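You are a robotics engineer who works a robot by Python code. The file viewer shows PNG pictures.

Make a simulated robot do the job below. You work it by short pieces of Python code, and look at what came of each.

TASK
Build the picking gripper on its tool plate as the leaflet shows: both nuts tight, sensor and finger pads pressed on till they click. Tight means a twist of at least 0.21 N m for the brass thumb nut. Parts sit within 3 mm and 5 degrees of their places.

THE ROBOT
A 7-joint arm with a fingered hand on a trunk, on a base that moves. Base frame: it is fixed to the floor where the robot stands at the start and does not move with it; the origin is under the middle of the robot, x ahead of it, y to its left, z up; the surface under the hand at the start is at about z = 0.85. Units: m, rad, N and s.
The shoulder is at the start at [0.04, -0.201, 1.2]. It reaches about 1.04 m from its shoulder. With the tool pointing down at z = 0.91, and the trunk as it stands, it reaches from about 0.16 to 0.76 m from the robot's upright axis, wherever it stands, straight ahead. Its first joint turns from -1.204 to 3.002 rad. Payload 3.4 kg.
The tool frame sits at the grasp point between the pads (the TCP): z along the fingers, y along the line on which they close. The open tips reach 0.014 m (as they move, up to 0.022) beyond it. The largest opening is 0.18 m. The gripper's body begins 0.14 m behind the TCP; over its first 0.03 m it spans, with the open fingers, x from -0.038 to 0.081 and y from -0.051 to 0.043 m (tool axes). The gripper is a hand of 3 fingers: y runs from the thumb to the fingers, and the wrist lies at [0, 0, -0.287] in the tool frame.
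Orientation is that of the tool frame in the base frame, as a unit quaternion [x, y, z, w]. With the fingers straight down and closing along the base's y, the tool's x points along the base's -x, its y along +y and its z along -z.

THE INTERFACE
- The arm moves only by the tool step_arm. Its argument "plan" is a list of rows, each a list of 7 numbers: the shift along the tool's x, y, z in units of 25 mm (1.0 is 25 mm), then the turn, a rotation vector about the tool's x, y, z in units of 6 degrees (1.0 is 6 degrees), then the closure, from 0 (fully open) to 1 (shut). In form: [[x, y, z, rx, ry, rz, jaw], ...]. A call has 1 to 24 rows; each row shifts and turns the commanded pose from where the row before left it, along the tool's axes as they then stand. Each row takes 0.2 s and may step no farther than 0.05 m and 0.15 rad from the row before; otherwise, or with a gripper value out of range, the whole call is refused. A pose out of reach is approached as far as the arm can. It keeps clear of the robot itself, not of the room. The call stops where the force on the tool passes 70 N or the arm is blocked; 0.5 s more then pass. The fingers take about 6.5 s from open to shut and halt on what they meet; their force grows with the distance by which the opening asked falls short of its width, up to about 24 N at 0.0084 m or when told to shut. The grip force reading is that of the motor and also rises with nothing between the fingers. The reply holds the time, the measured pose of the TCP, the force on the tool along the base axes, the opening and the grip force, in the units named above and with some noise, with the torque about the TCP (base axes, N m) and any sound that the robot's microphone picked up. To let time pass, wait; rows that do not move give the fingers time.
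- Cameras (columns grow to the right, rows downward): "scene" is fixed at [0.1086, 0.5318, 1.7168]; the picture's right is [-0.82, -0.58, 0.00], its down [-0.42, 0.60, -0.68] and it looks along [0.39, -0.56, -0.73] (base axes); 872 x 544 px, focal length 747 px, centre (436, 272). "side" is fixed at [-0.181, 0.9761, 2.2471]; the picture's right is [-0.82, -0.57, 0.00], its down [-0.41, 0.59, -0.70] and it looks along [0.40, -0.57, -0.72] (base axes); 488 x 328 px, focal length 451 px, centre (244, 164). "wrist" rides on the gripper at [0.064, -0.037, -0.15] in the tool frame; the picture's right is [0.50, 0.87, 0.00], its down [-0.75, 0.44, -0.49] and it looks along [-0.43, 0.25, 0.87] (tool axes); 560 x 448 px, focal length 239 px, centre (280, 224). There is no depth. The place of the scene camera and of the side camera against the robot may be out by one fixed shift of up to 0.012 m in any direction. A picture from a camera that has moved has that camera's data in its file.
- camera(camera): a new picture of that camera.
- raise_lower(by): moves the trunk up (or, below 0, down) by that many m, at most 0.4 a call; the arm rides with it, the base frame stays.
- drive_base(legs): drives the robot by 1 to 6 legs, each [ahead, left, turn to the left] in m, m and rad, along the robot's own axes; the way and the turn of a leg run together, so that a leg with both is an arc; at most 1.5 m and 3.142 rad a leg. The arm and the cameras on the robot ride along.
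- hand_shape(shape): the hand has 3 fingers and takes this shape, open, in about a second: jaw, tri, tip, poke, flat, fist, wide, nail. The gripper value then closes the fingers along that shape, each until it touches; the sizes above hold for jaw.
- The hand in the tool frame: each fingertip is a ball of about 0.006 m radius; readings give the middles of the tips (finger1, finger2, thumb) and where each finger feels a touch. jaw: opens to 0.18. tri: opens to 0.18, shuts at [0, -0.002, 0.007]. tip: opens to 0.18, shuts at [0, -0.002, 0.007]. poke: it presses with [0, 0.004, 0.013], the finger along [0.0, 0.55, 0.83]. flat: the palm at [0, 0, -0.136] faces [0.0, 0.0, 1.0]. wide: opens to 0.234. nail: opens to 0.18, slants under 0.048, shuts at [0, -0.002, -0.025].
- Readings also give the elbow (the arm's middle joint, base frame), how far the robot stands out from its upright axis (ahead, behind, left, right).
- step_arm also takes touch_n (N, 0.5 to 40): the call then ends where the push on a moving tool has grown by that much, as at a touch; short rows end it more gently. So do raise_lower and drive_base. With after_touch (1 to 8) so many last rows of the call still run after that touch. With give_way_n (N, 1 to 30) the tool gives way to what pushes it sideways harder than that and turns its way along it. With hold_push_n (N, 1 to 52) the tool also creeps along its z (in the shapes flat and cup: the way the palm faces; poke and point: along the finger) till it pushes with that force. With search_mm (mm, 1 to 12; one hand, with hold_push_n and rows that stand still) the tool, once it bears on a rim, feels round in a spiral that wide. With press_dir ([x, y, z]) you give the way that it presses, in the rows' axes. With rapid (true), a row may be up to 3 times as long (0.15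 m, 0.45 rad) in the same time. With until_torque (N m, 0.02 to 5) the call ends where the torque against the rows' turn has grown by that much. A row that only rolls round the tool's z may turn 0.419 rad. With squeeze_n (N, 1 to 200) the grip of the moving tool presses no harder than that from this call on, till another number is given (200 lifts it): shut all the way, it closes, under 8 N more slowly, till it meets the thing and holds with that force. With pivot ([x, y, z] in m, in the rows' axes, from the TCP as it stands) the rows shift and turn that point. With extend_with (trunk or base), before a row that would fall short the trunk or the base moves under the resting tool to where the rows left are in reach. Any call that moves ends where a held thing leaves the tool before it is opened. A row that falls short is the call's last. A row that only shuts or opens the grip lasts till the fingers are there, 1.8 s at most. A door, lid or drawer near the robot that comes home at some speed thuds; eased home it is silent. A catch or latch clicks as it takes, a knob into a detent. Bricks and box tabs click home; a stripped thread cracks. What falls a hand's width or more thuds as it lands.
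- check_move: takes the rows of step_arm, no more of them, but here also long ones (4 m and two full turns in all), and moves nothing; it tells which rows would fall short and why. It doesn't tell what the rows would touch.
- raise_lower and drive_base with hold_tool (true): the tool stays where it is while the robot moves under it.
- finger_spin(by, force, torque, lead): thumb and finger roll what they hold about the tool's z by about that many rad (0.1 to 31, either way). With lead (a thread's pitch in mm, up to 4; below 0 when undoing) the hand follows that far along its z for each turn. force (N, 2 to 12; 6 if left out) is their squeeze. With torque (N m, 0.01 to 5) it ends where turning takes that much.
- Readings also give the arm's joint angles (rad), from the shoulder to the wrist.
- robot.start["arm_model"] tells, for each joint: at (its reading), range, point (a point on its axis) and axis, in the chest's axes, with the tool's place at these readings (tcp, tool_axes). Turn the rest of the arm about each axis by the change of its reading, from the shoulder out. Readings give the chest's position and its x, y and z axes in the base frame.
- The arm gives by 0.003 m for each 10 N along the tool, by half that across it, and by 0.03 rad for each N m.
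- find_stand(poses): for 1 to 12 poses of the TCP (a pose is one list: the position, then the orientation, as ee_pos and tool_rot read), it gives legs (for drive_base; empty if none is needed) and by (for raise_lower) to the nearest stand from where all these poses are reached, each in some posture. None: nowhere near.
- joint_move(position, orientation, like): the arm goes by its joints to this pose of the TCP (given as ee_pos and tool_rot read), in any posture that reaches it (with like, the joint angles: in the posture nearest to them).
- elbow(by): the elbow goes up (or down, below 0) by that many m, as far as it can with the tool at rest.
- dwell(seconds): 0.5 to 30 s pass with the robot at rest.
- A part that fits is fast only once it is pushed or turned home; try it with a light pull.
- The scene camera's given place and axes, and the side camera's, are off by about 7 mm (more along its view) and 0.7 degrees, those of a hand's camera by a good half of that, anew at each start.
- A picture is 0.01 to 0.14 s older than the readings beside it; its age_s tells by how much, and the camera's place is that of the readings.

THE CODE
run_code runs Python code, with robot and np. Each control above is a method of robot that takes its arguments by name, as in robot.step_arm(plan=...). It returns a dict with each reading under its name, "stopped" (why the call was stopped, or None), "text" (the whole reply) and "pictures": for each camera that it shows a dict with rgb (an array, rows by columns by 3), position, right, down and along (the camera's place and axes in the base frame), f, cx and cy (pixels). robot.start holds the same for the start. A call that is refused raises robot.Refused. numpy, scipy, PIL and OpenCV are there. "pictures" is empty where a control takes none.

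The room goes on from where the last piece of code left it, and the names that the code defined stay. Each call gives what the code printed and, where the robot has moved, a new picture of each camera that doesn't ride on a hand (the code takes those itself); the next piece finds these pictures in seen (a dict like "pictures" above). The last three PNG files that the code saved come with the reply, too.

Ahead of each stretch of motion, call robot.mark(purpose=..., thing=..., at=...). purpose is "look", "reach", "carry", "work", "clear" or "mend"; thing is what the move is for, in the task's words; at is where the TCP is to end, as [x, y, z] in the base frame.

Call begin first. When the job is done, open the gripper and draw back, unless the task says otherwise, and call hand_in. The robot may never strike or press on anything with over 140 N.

Request:
begin()

```text
The code runs in /workdir/runs/start0.
clock: 0.0
ee_pos: [0.4925, -0.1834, 1.1378]
tool_rot: [-0.001, 1.0, 0.0, 0.0]
contact_force: [0.2, 0.1, -0.9]
wrist_torque: [-0.01, -0.02, -0.01]
opening: 0.1799
grasp_force: 0.0
shape: jaw
fingertips: [[0.0832, 0.0477, 0.0063], [-0.0823, 0.0478, 0.0069], [0.0003, -0.0965, 0.0071]]
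joint angles: [1.852, 0.794, -1.265, 1.649, -1.37, 2.012, 2.494]
elbow: [0.3231, -0.456, 1.2703]
trunk travel left (down, up): [-0.307, 0.235]
robot x, y, heading: [-0.0015, -0.0005, 0.004]
stands out: [0.6, 0.255, 0.238, 0.541]
chest position: [0.0225, -0.0049, 1.201]
chest axes: [[0.9976, 0.0003, -0.0691], [0.0, 1.0, 0.0043], [0.0691, -0.0043, 0.9976]]
at 0 s; pictures: scene, side
```

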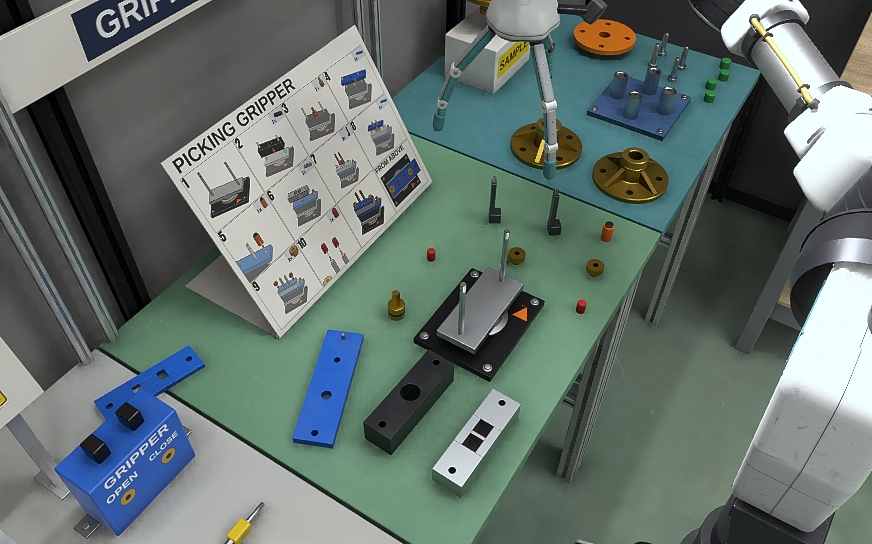

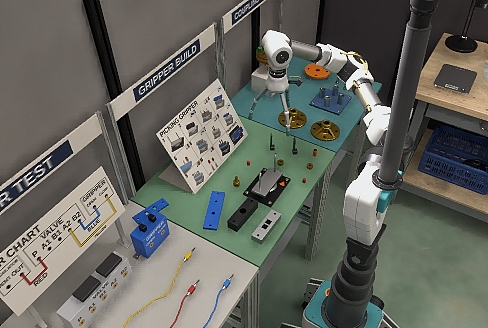

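```python
from PIL import Image
import cv2, json
print(robot.start.keys())
print(robot.start['arm_model'])
for k,v in robot.start['pictures'].items():
    print(k,{a:b for a,b in v.items() if a!='rgb'})
def save(a,name,scale=1,box=None):
    im=Image.fromarray(a)
    if box: im=im.crop(box)
    im=im.resize((int(im.width*scale),int(im.height*scale)),Image.LANCZOS)
    im.save(name)
r=robot.camera(camera='wrist')
print(r['text'])
w0=r['pictures']['wrist']
save(w0['rgb'],'w.png',2)
s=robot.start['pictures']['scene']
save(s['rgb'],'leaf.png',4,(150,15,440,345))
save(s['rgb'],'parts.png',3.5,(280,165,640,505))
```

```text
dict_keys(['stopped', 'text', 'clock', 'ee_pos', 'tool_rot', 'contact_force', 'wrist_torque', 'opening', 'grasp_force', 'shape', 'fingertips', 'joint angles', 'elbow', 'trunk travel left (down, up)', 'robot x, y, heading', 'stands out', 'chest position', 'chest axes', 'pictures', 'arm_model'])
{'at': [1.85232, 0.7936, -1.26606, 1.64934, -1.37096, 2.01202, 2.49373], 'range': [[-1.15192, 2.96706], [-0.40143, 2.56563], [-2.56563, 2.56563], [0.03491, 2.51327], [-2.86234, 2.86234], [-2.00713, 2.00713], [-3.00197, 3.00197]], 'point': [[0.016, -0.1208, 0.0009], [0.016, -0.1958, 0.0013], [0.0936, -0.278, 0.0244], [0.2931, -0.4483, 0.0936], [0.3745, -0.387, 0.1534], [0.4459, -0.1719, 0.2601], [0.4498, -0.1724, 0.2053]], 'axis': [[-0.0003, -1.0, 0.0043], [0.281, -0.0042, -0.9597], [0.6729, -0.7122, 0.2002], [-0.4734, -0.2066, 0.8563], [0.514, 0.7247, 0.459], [-0.7951, 0.6033, -0.0621], [0.0717, -0.0082, -0.9974]], 'slides': [False, False, False, False, False, False, False], 'tcp': [0.4665, -0.1743, -0.0264], 'tool_axes': [[-0.9974, -0.0002, -0.0717], [0.0004, 1.0, -0.0082], [0.0717, -0.0082, -0.9974]]}
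scene {'position': array([0.1086, 0.5318, 1.7168]), 'right': array([-0.8157, -0.5784,  0.    ]), 'down': array([-0.4229,  0.5964, -0.6823]), 'along': array([ 0.3947, -0.5566, -0.7311]), 'f': 747.3, 'cx': 436.0, 'cy': 272.0, 'age_s': 0.104}
wrist {'position': array([ 0.4275, -0.2224,  1.2889]), 'right': array([-0.4982,  0.8671,  0.0013]), 'down': array([0.7549, 0.433 , 0.4926]), 'along': array([ 0.4265,  0.2465, -0.8703]), 'f': 238.6, 'cx': 280.0, 'cy': 224.0, 'age_s': 0.046}
side {'position': array([-0.181 ,  0.9761,  2.2471]), 'right': array([-0.8198, -0.5726,  0.    ]), 'down': array([-0.4108,  0.5881, -0.6967]), 'along': array([ 0.3989, -0.5711, -0.7174]), 'f': 450.6, 'cx': 244.0, 'cy': 164.0, 'age_s': 0.096}
taken
at 0 s; pictures: w.png, leaf.png, parts.png
```

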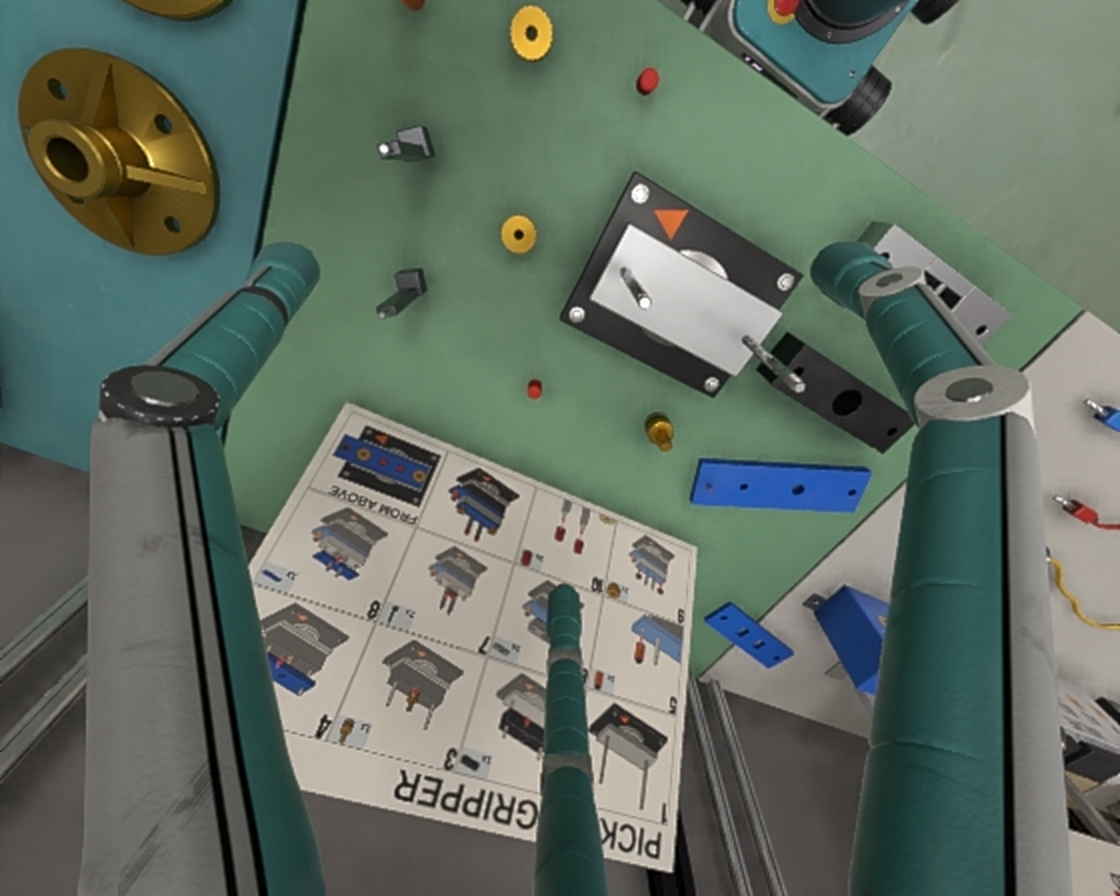

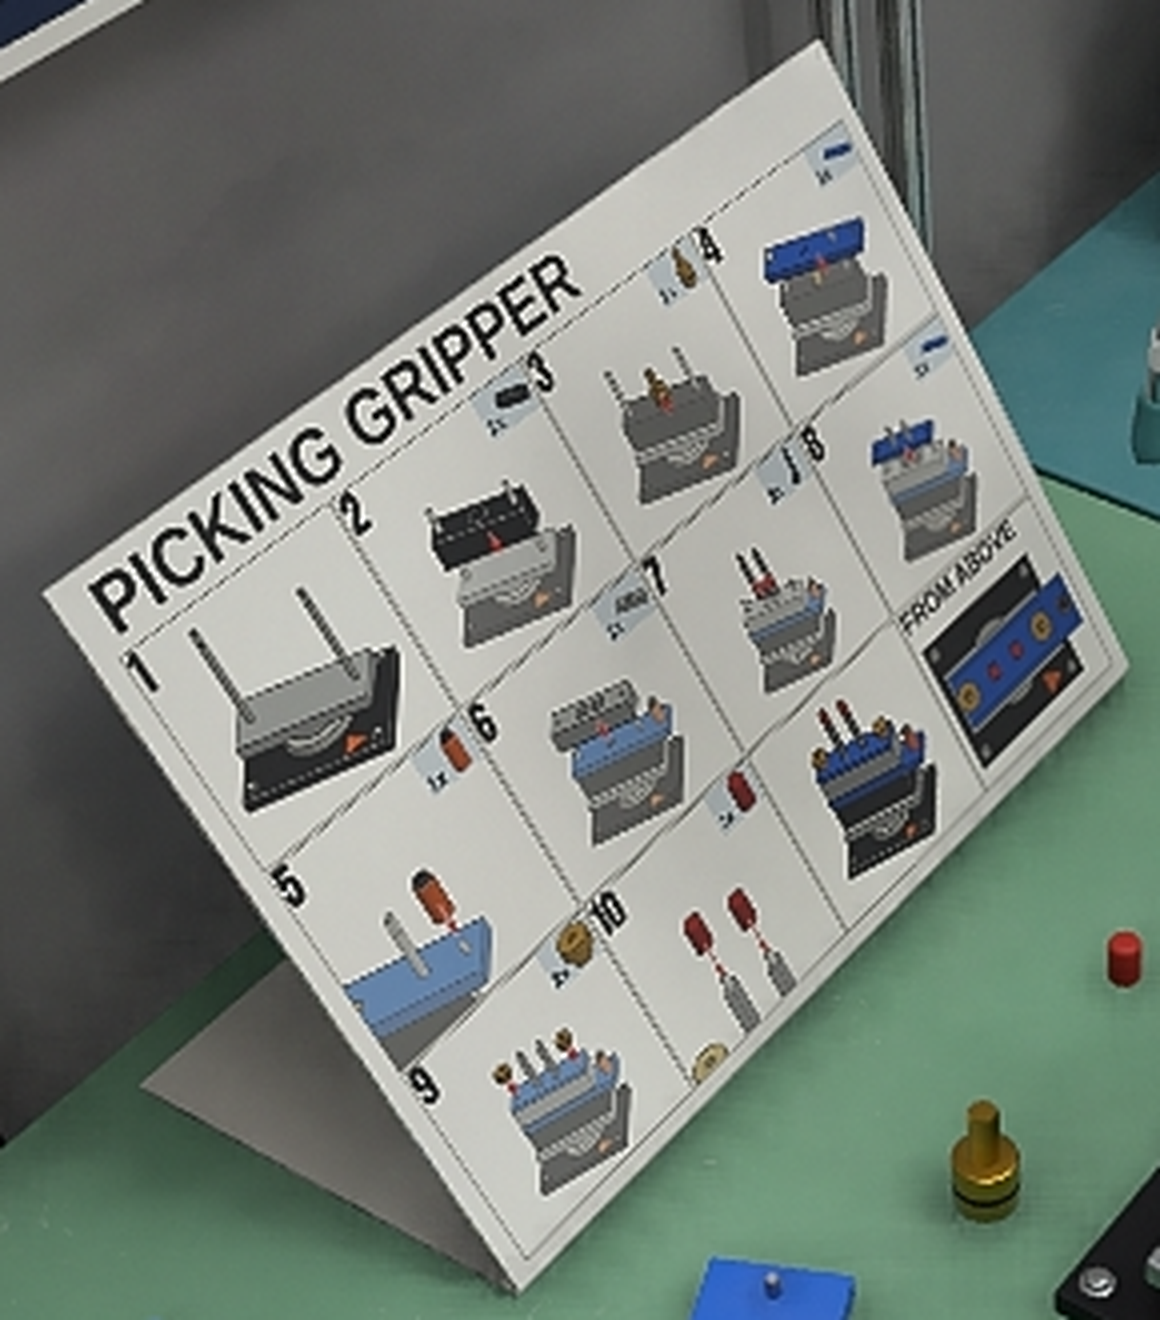

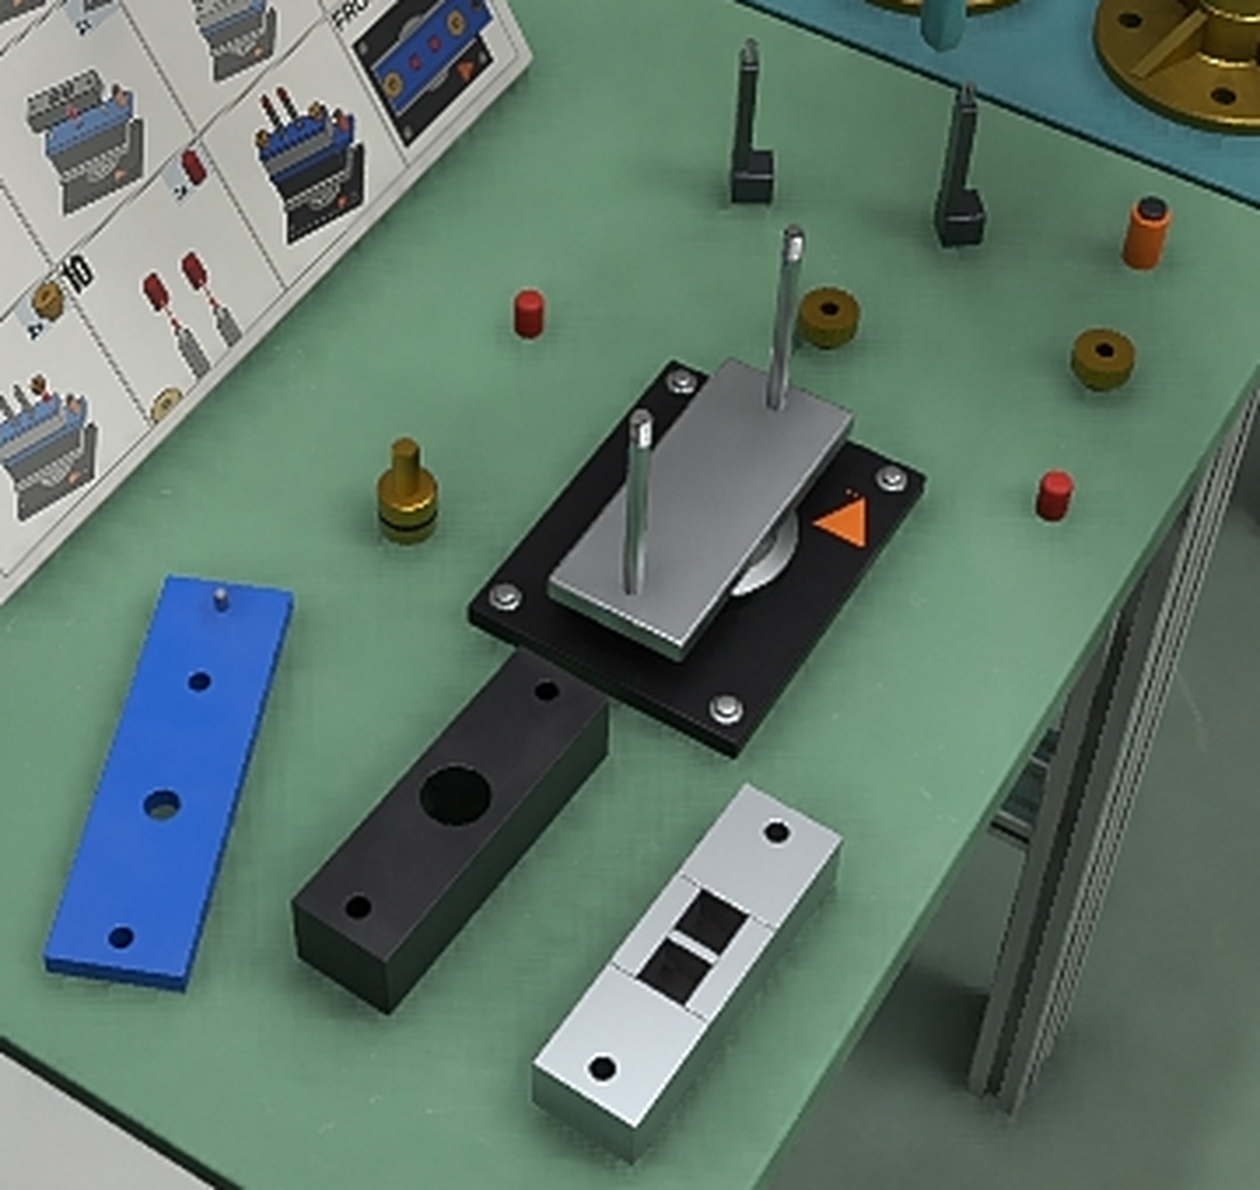

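```python
from scipy.spatial.transform import Rotation as Rot
def avg(cam,n=8):
    ps=[robot.camera(camera=cam) for i in range(n)]
    p=dict(ps[-1]['pictures'][cam])
    p['rgb']=np.clip(np.mean([q['pictures'][cam]['rgb'].astype(float) for q in ps],0)+.5,0,255).astype(np.uint8)
    for k in ['position','right','down','along']:
        p[k]=np.mean([q['pictures'][cam][k] for q in ps],0)
    return p
S0=avg('scene',12); W0=avg('wrist',12); D0=avg('side',12)
print(r.keys())
src=np.float32([[150+42/4,15+592/4],[150+822/4,15+38/4],[150+1130/4,15+665/4],[150+518/4,15+1293/4]])-0.5
dst=np.float32([[0,0],[1600,0],[1600,1200],[0,1200]])
H=cv2.getPerspectiveTransform(src,dst)
Image.fromarray(cv2.warpPerspective(S0['rgb'],H,(1600,1200),flags=cv2.INTER_LANCZOS4)).save('leaf_s.png')
save(W0['rgb'][::-1,::-1].copy(),'leaf_w.png',5.5,(200,0,450,260))
print(robot.camera(camera='side')['text'])
```

```text
dict_keys(['stopped', 'text', 'taken', 'pictures'])
taken
at 0 s; pictures: leaf_s.png, leaf_w.png
```

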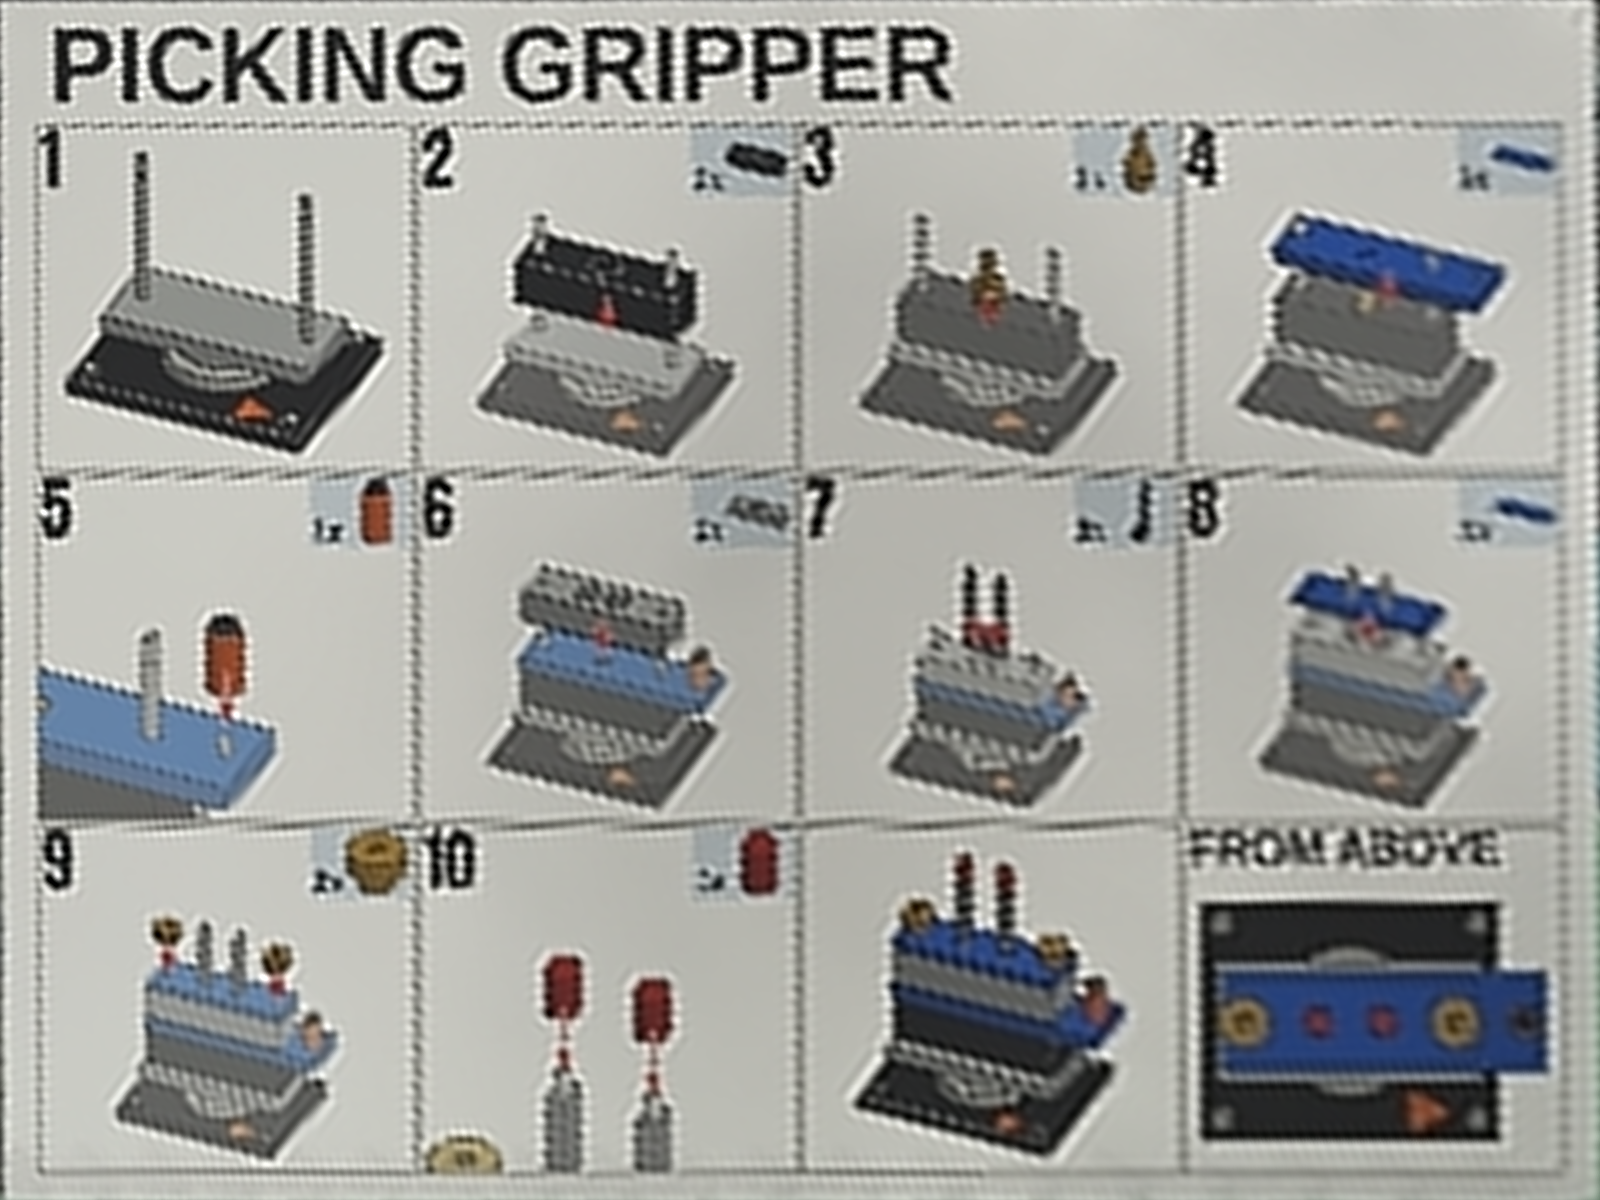

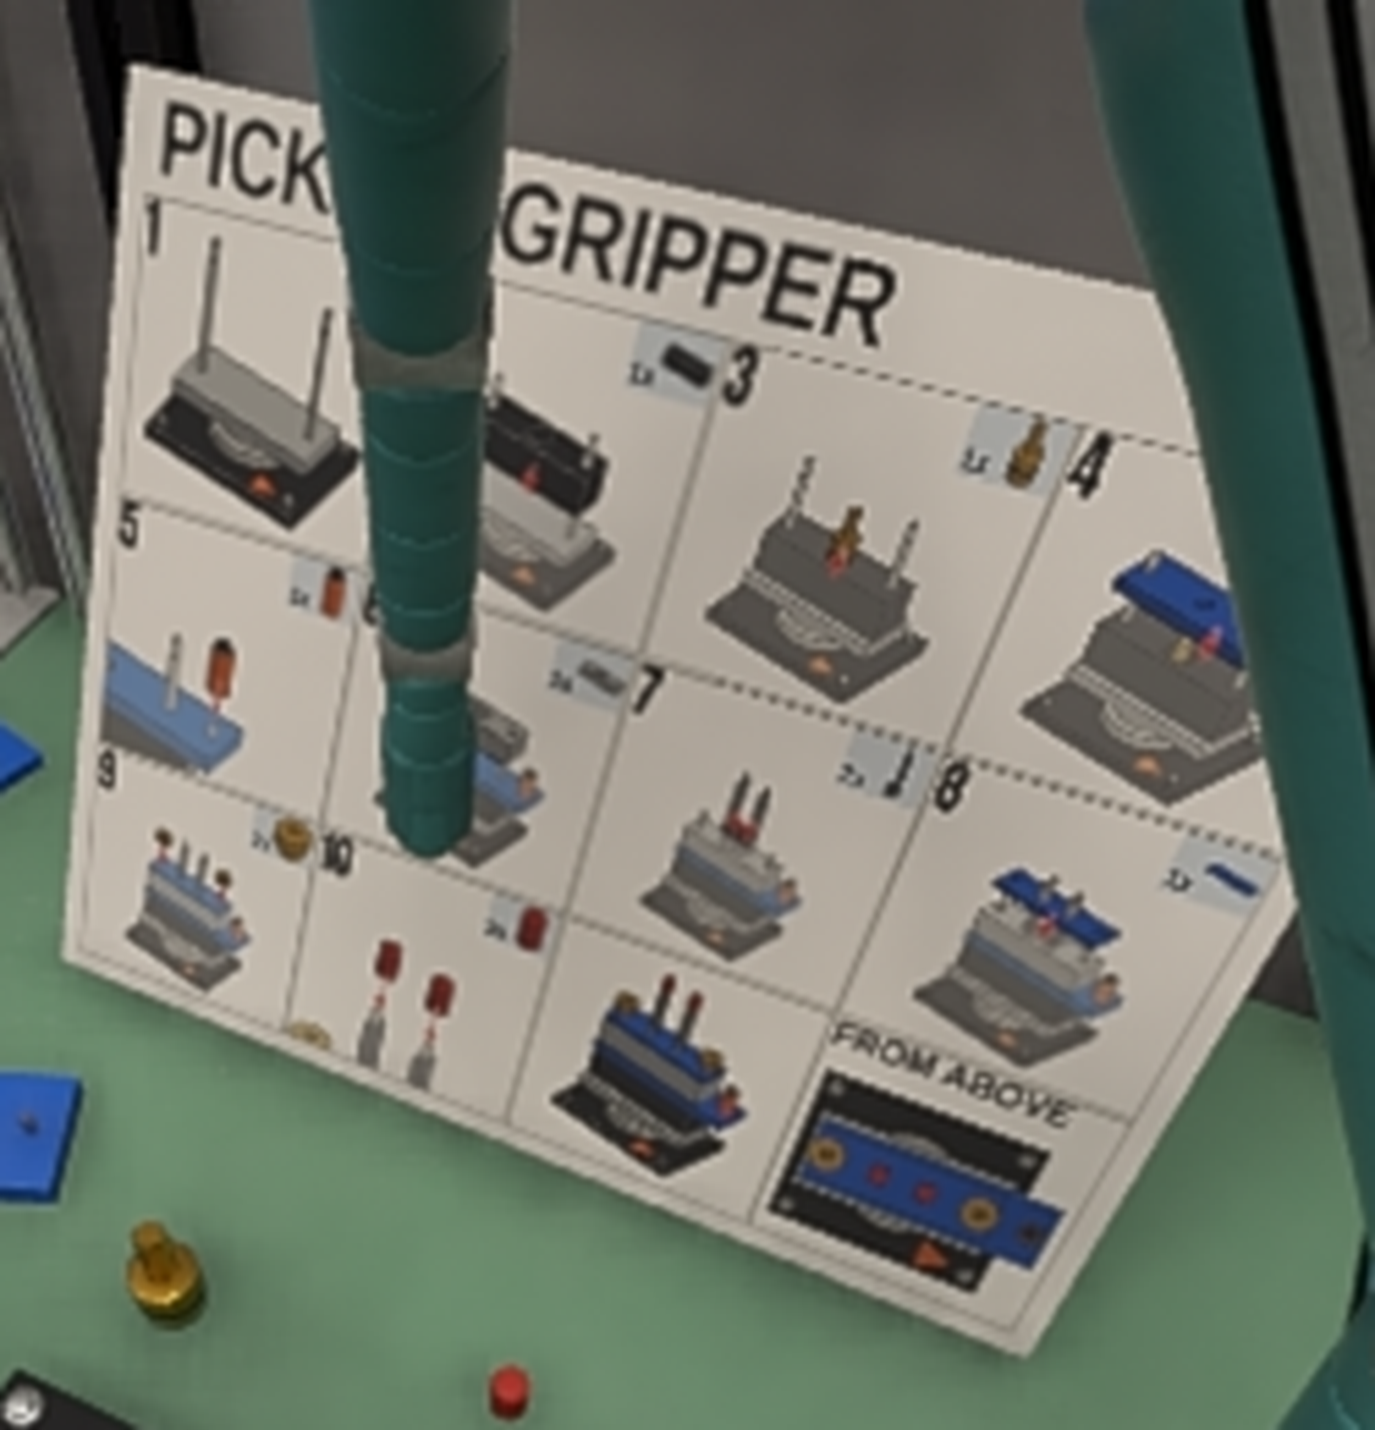

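```python
from PIL import ImageDraw
def ray(p,u,v):
    d=p['along']+p['right']*(u-p['cx'])/p['f']+p['down']*(v-p['cy'])/p['f']
    return np.array(p['position']),d/np.linalg.norm(d)
def onz(p,u,v,z):
    o,d=ray(p,u,v); return o+d*(z-o[2])/d[2]
def proj(p,X):
    d=np.array(X,float)-p['position']; z=d@p['along']
    return np.stack([p['cx']+p['f']*(d@p['right'])/z,p['cy']+p['f']*(d@p['down'])/z],-1)
def tri(obs):
    A=np.zeros((3,3));b=np.zeros(3)
    for p,u,v in obs:
        o,d=ray(p,u,v);M=np.eye(3)-np.outer(d,d);A+=M;b+=M@o
    X=np.linalg.solve(A,b)
    return X,[np.round(proj(p,X)-[u,v],1) for p,u,v in obs]
def zoom(p,box,name,scale=None,step=10,marks=(),lines=(),gamma=1.0):
    # continuous coords: pixel i spans [i,i+1]
    a=p['rgb']
    if gamma!=1: a=(255*(a/255.)**gamma).astype(np.uint8)
    box=[int(b) for b in box]
    if scale is None: scale=min(1000/(box[2]-box[0]),1000/(box[3]-box[1]))
    im=Image.fromarray(a).crop(box); im=im.resize((int(im.width*scale),int(im.height*scale)),Image.BICUBIC)
    d=ImageDraw.Draw(im)
    for u in range((box[0]//step+1)*step,box[2],step):
        x=(u-box[0])*scale; d.line([x,0,x,8],fill='yellow'); d.text((x+2,8),str(u),fill='yellow')
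    for v in range((box[1]//step+1)*step,box[3],step):
        y=(v-box[1])*scale; d.line([0,y,8,y],fill='yellow'); d.text((10,y-5),str(v),fill='yellow')
    for X in marks:
        u,v=proj(p,X) if len(X)==3 else X
        x=(u-box[0])*scale;y=(v-box[1])*scale
        d.line([x-5,y,x+5,y],fill='magenta');d.line([x,y-5,x,y+5],fill='magenta')
    for L in lines:
        q=(proj(p,np.array(L))-box[:2])*scale
        d.line([tuple(t) for t in q],fill='cyan')
    im.save(name)
np.set_printoptions(precision=4,suppress=True,linewidth=150)
zoom(S0,(400,215,560,390),'a.png',6,gamma=.7)
zoom(W0,(270,75,420,215),'b.png',7,gamma=.7)
zoom(S0,(470,165,630,285),'c.png',7,gamma=.6)
```

```text
at 0 s; pictures: a.png, b.png, c.png
```

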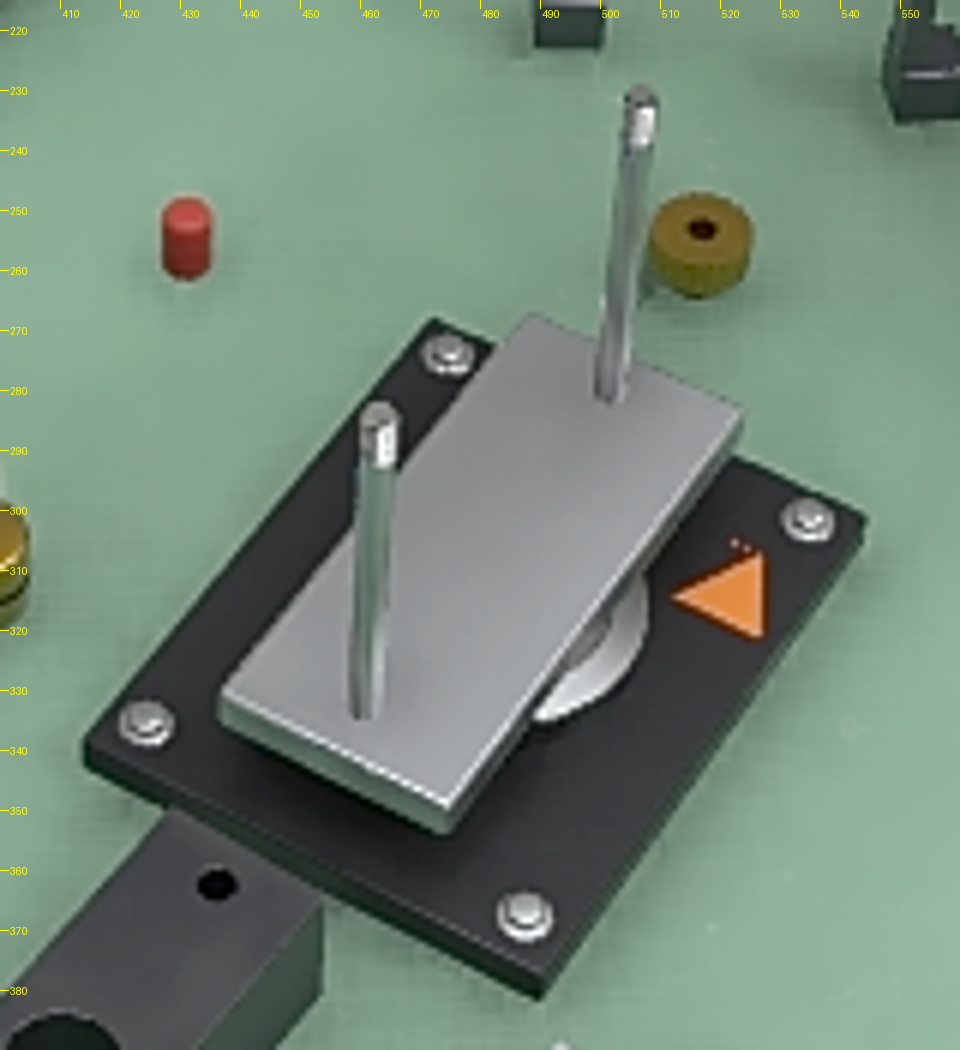

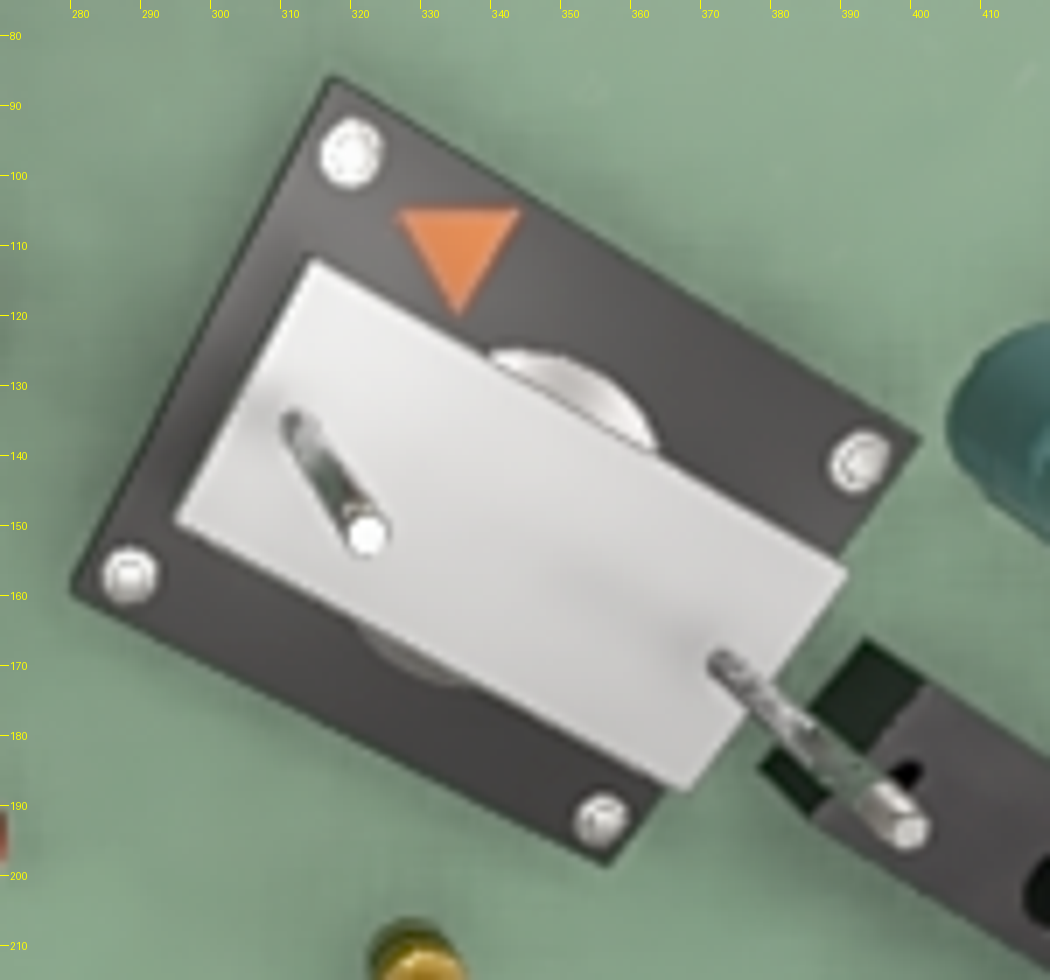

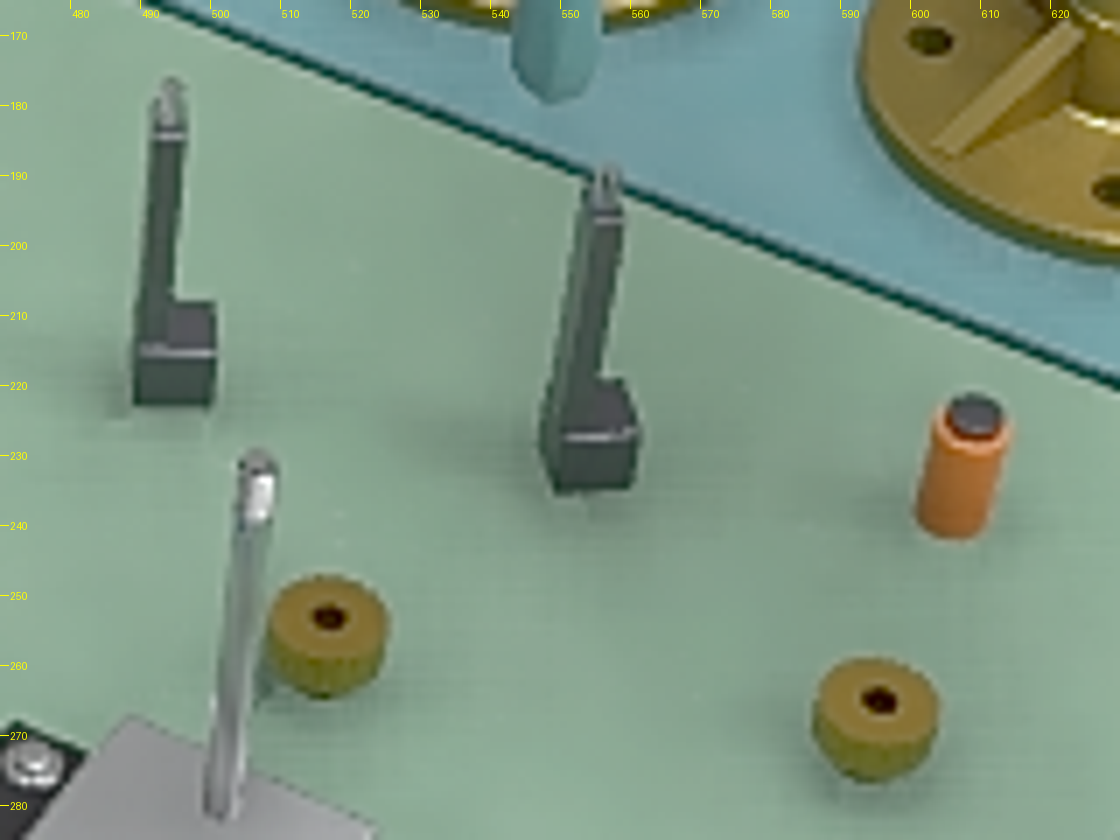

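```python
zoom(S0,(280,280,530,505),'a.png',5,gamma=.7)
zoom(W0,(310,100,520,345),'b.png',5,gamma=.7)
zoom(S0,(45,335,225,544),'c.png',5,gamma=.7)
```

```text
at 0 s; pictures: a.png, b.png, c.png
```

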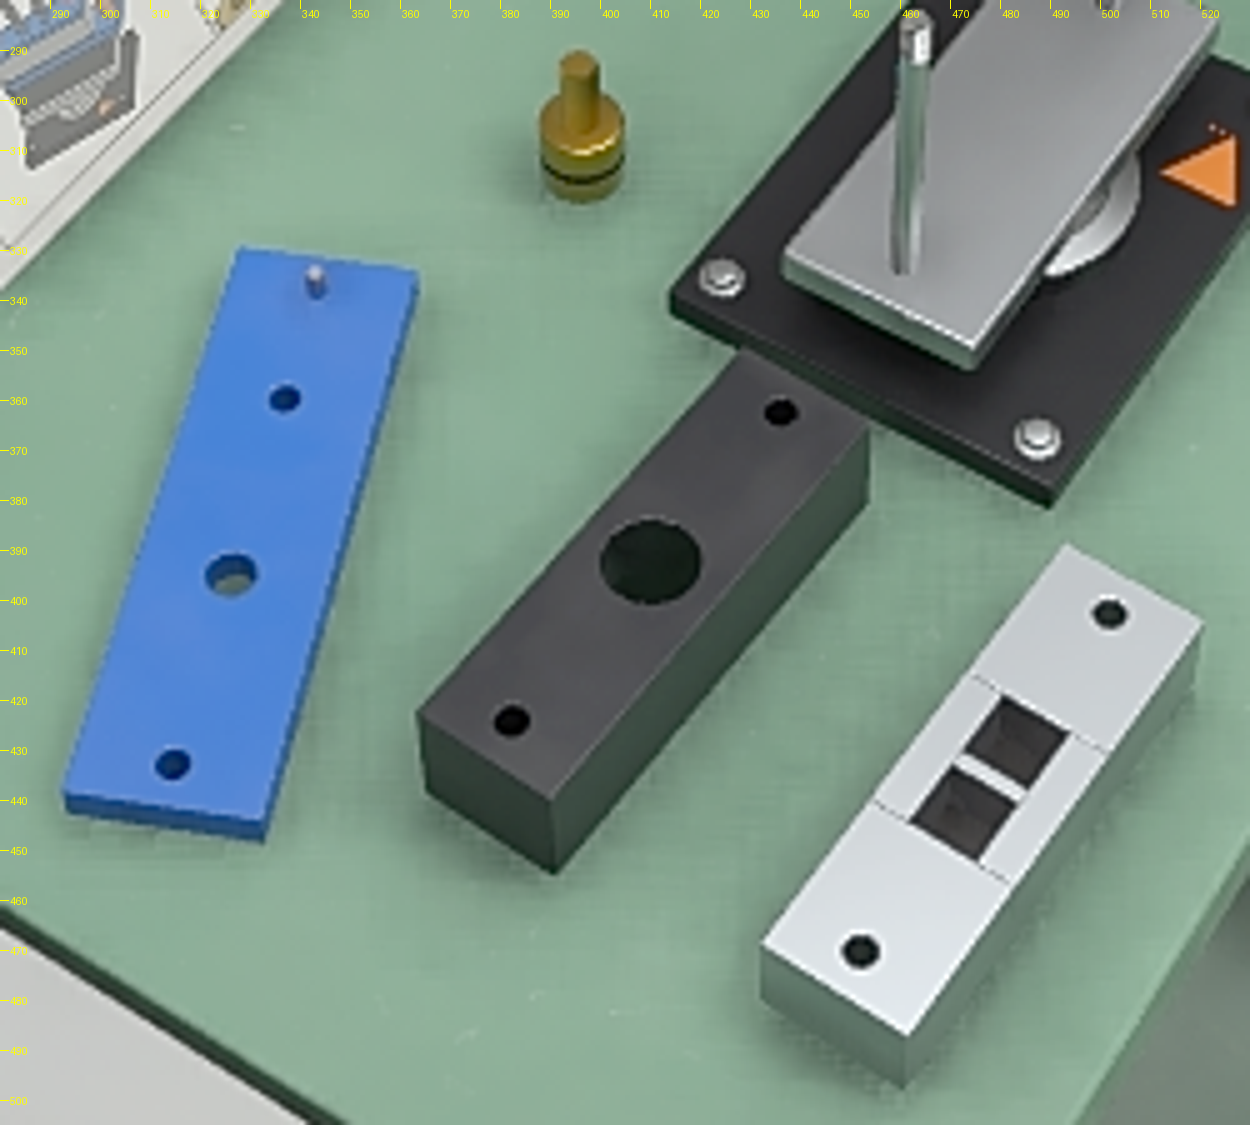

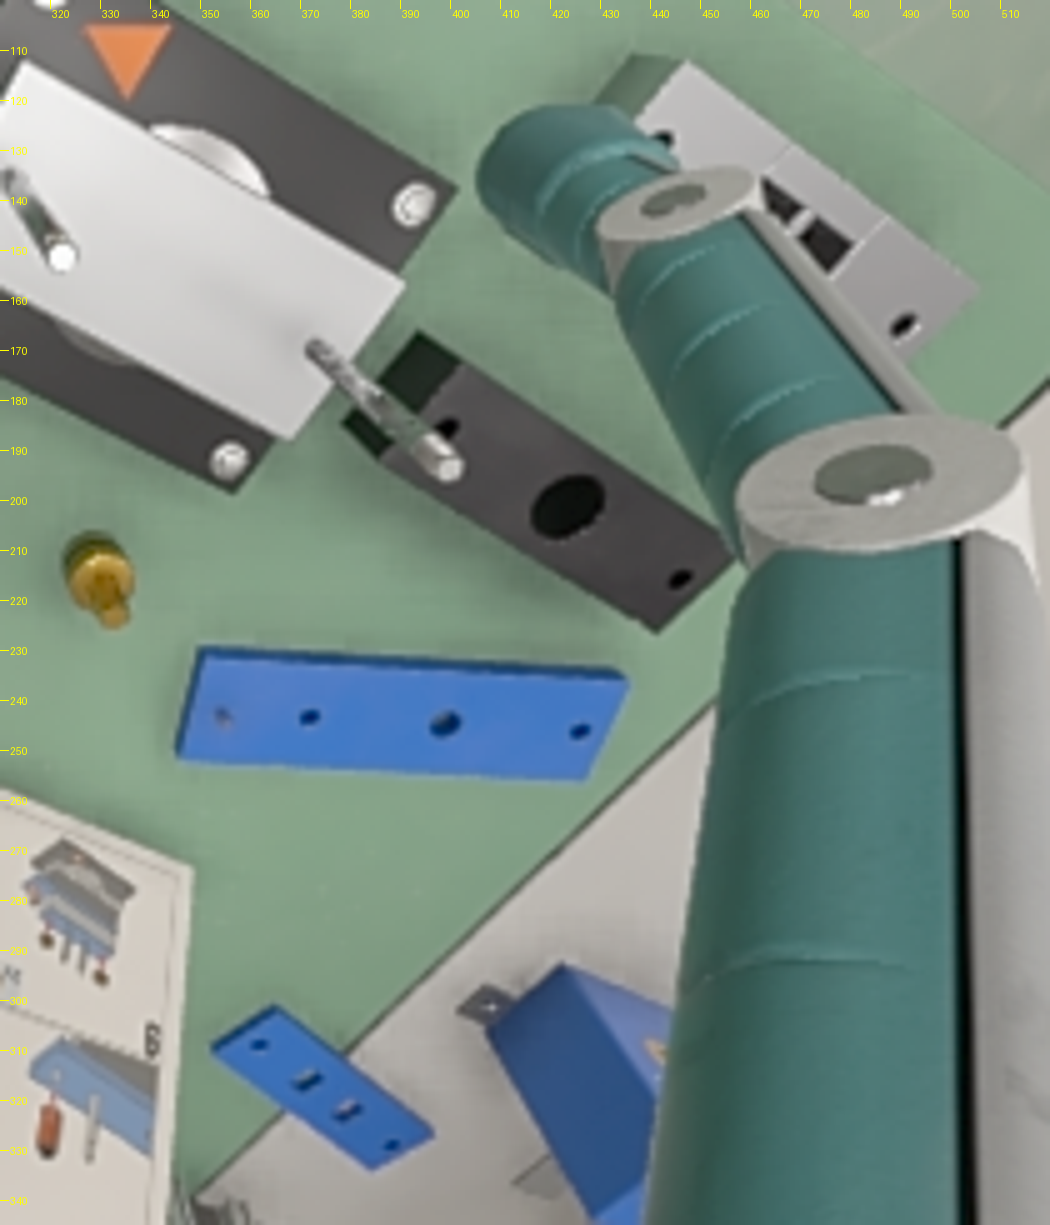

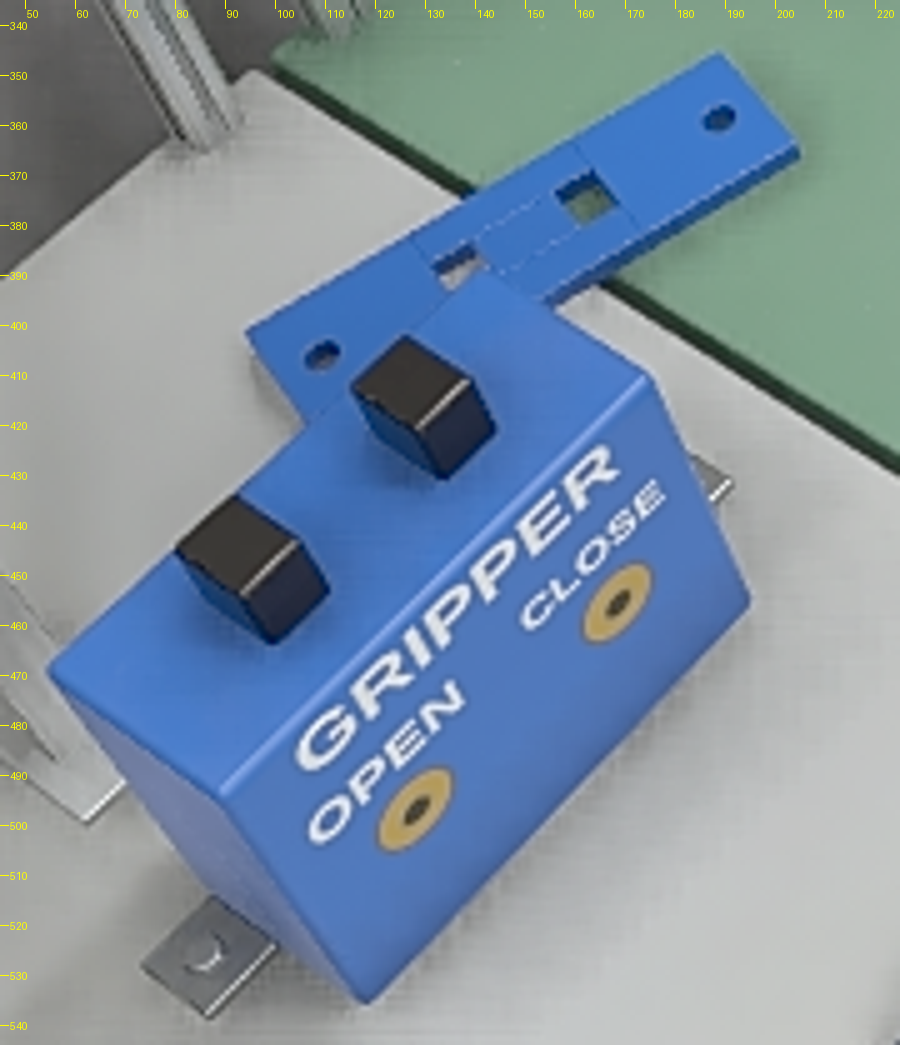

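```python
zoom(W0,(170,0,350,210),'a.png',5,gamma=.7)
zoom(S0,(420,0,640,190),'b.png',5,gamma=.7)
```

```text
at 0 s; pictures: a.png, b.png
```

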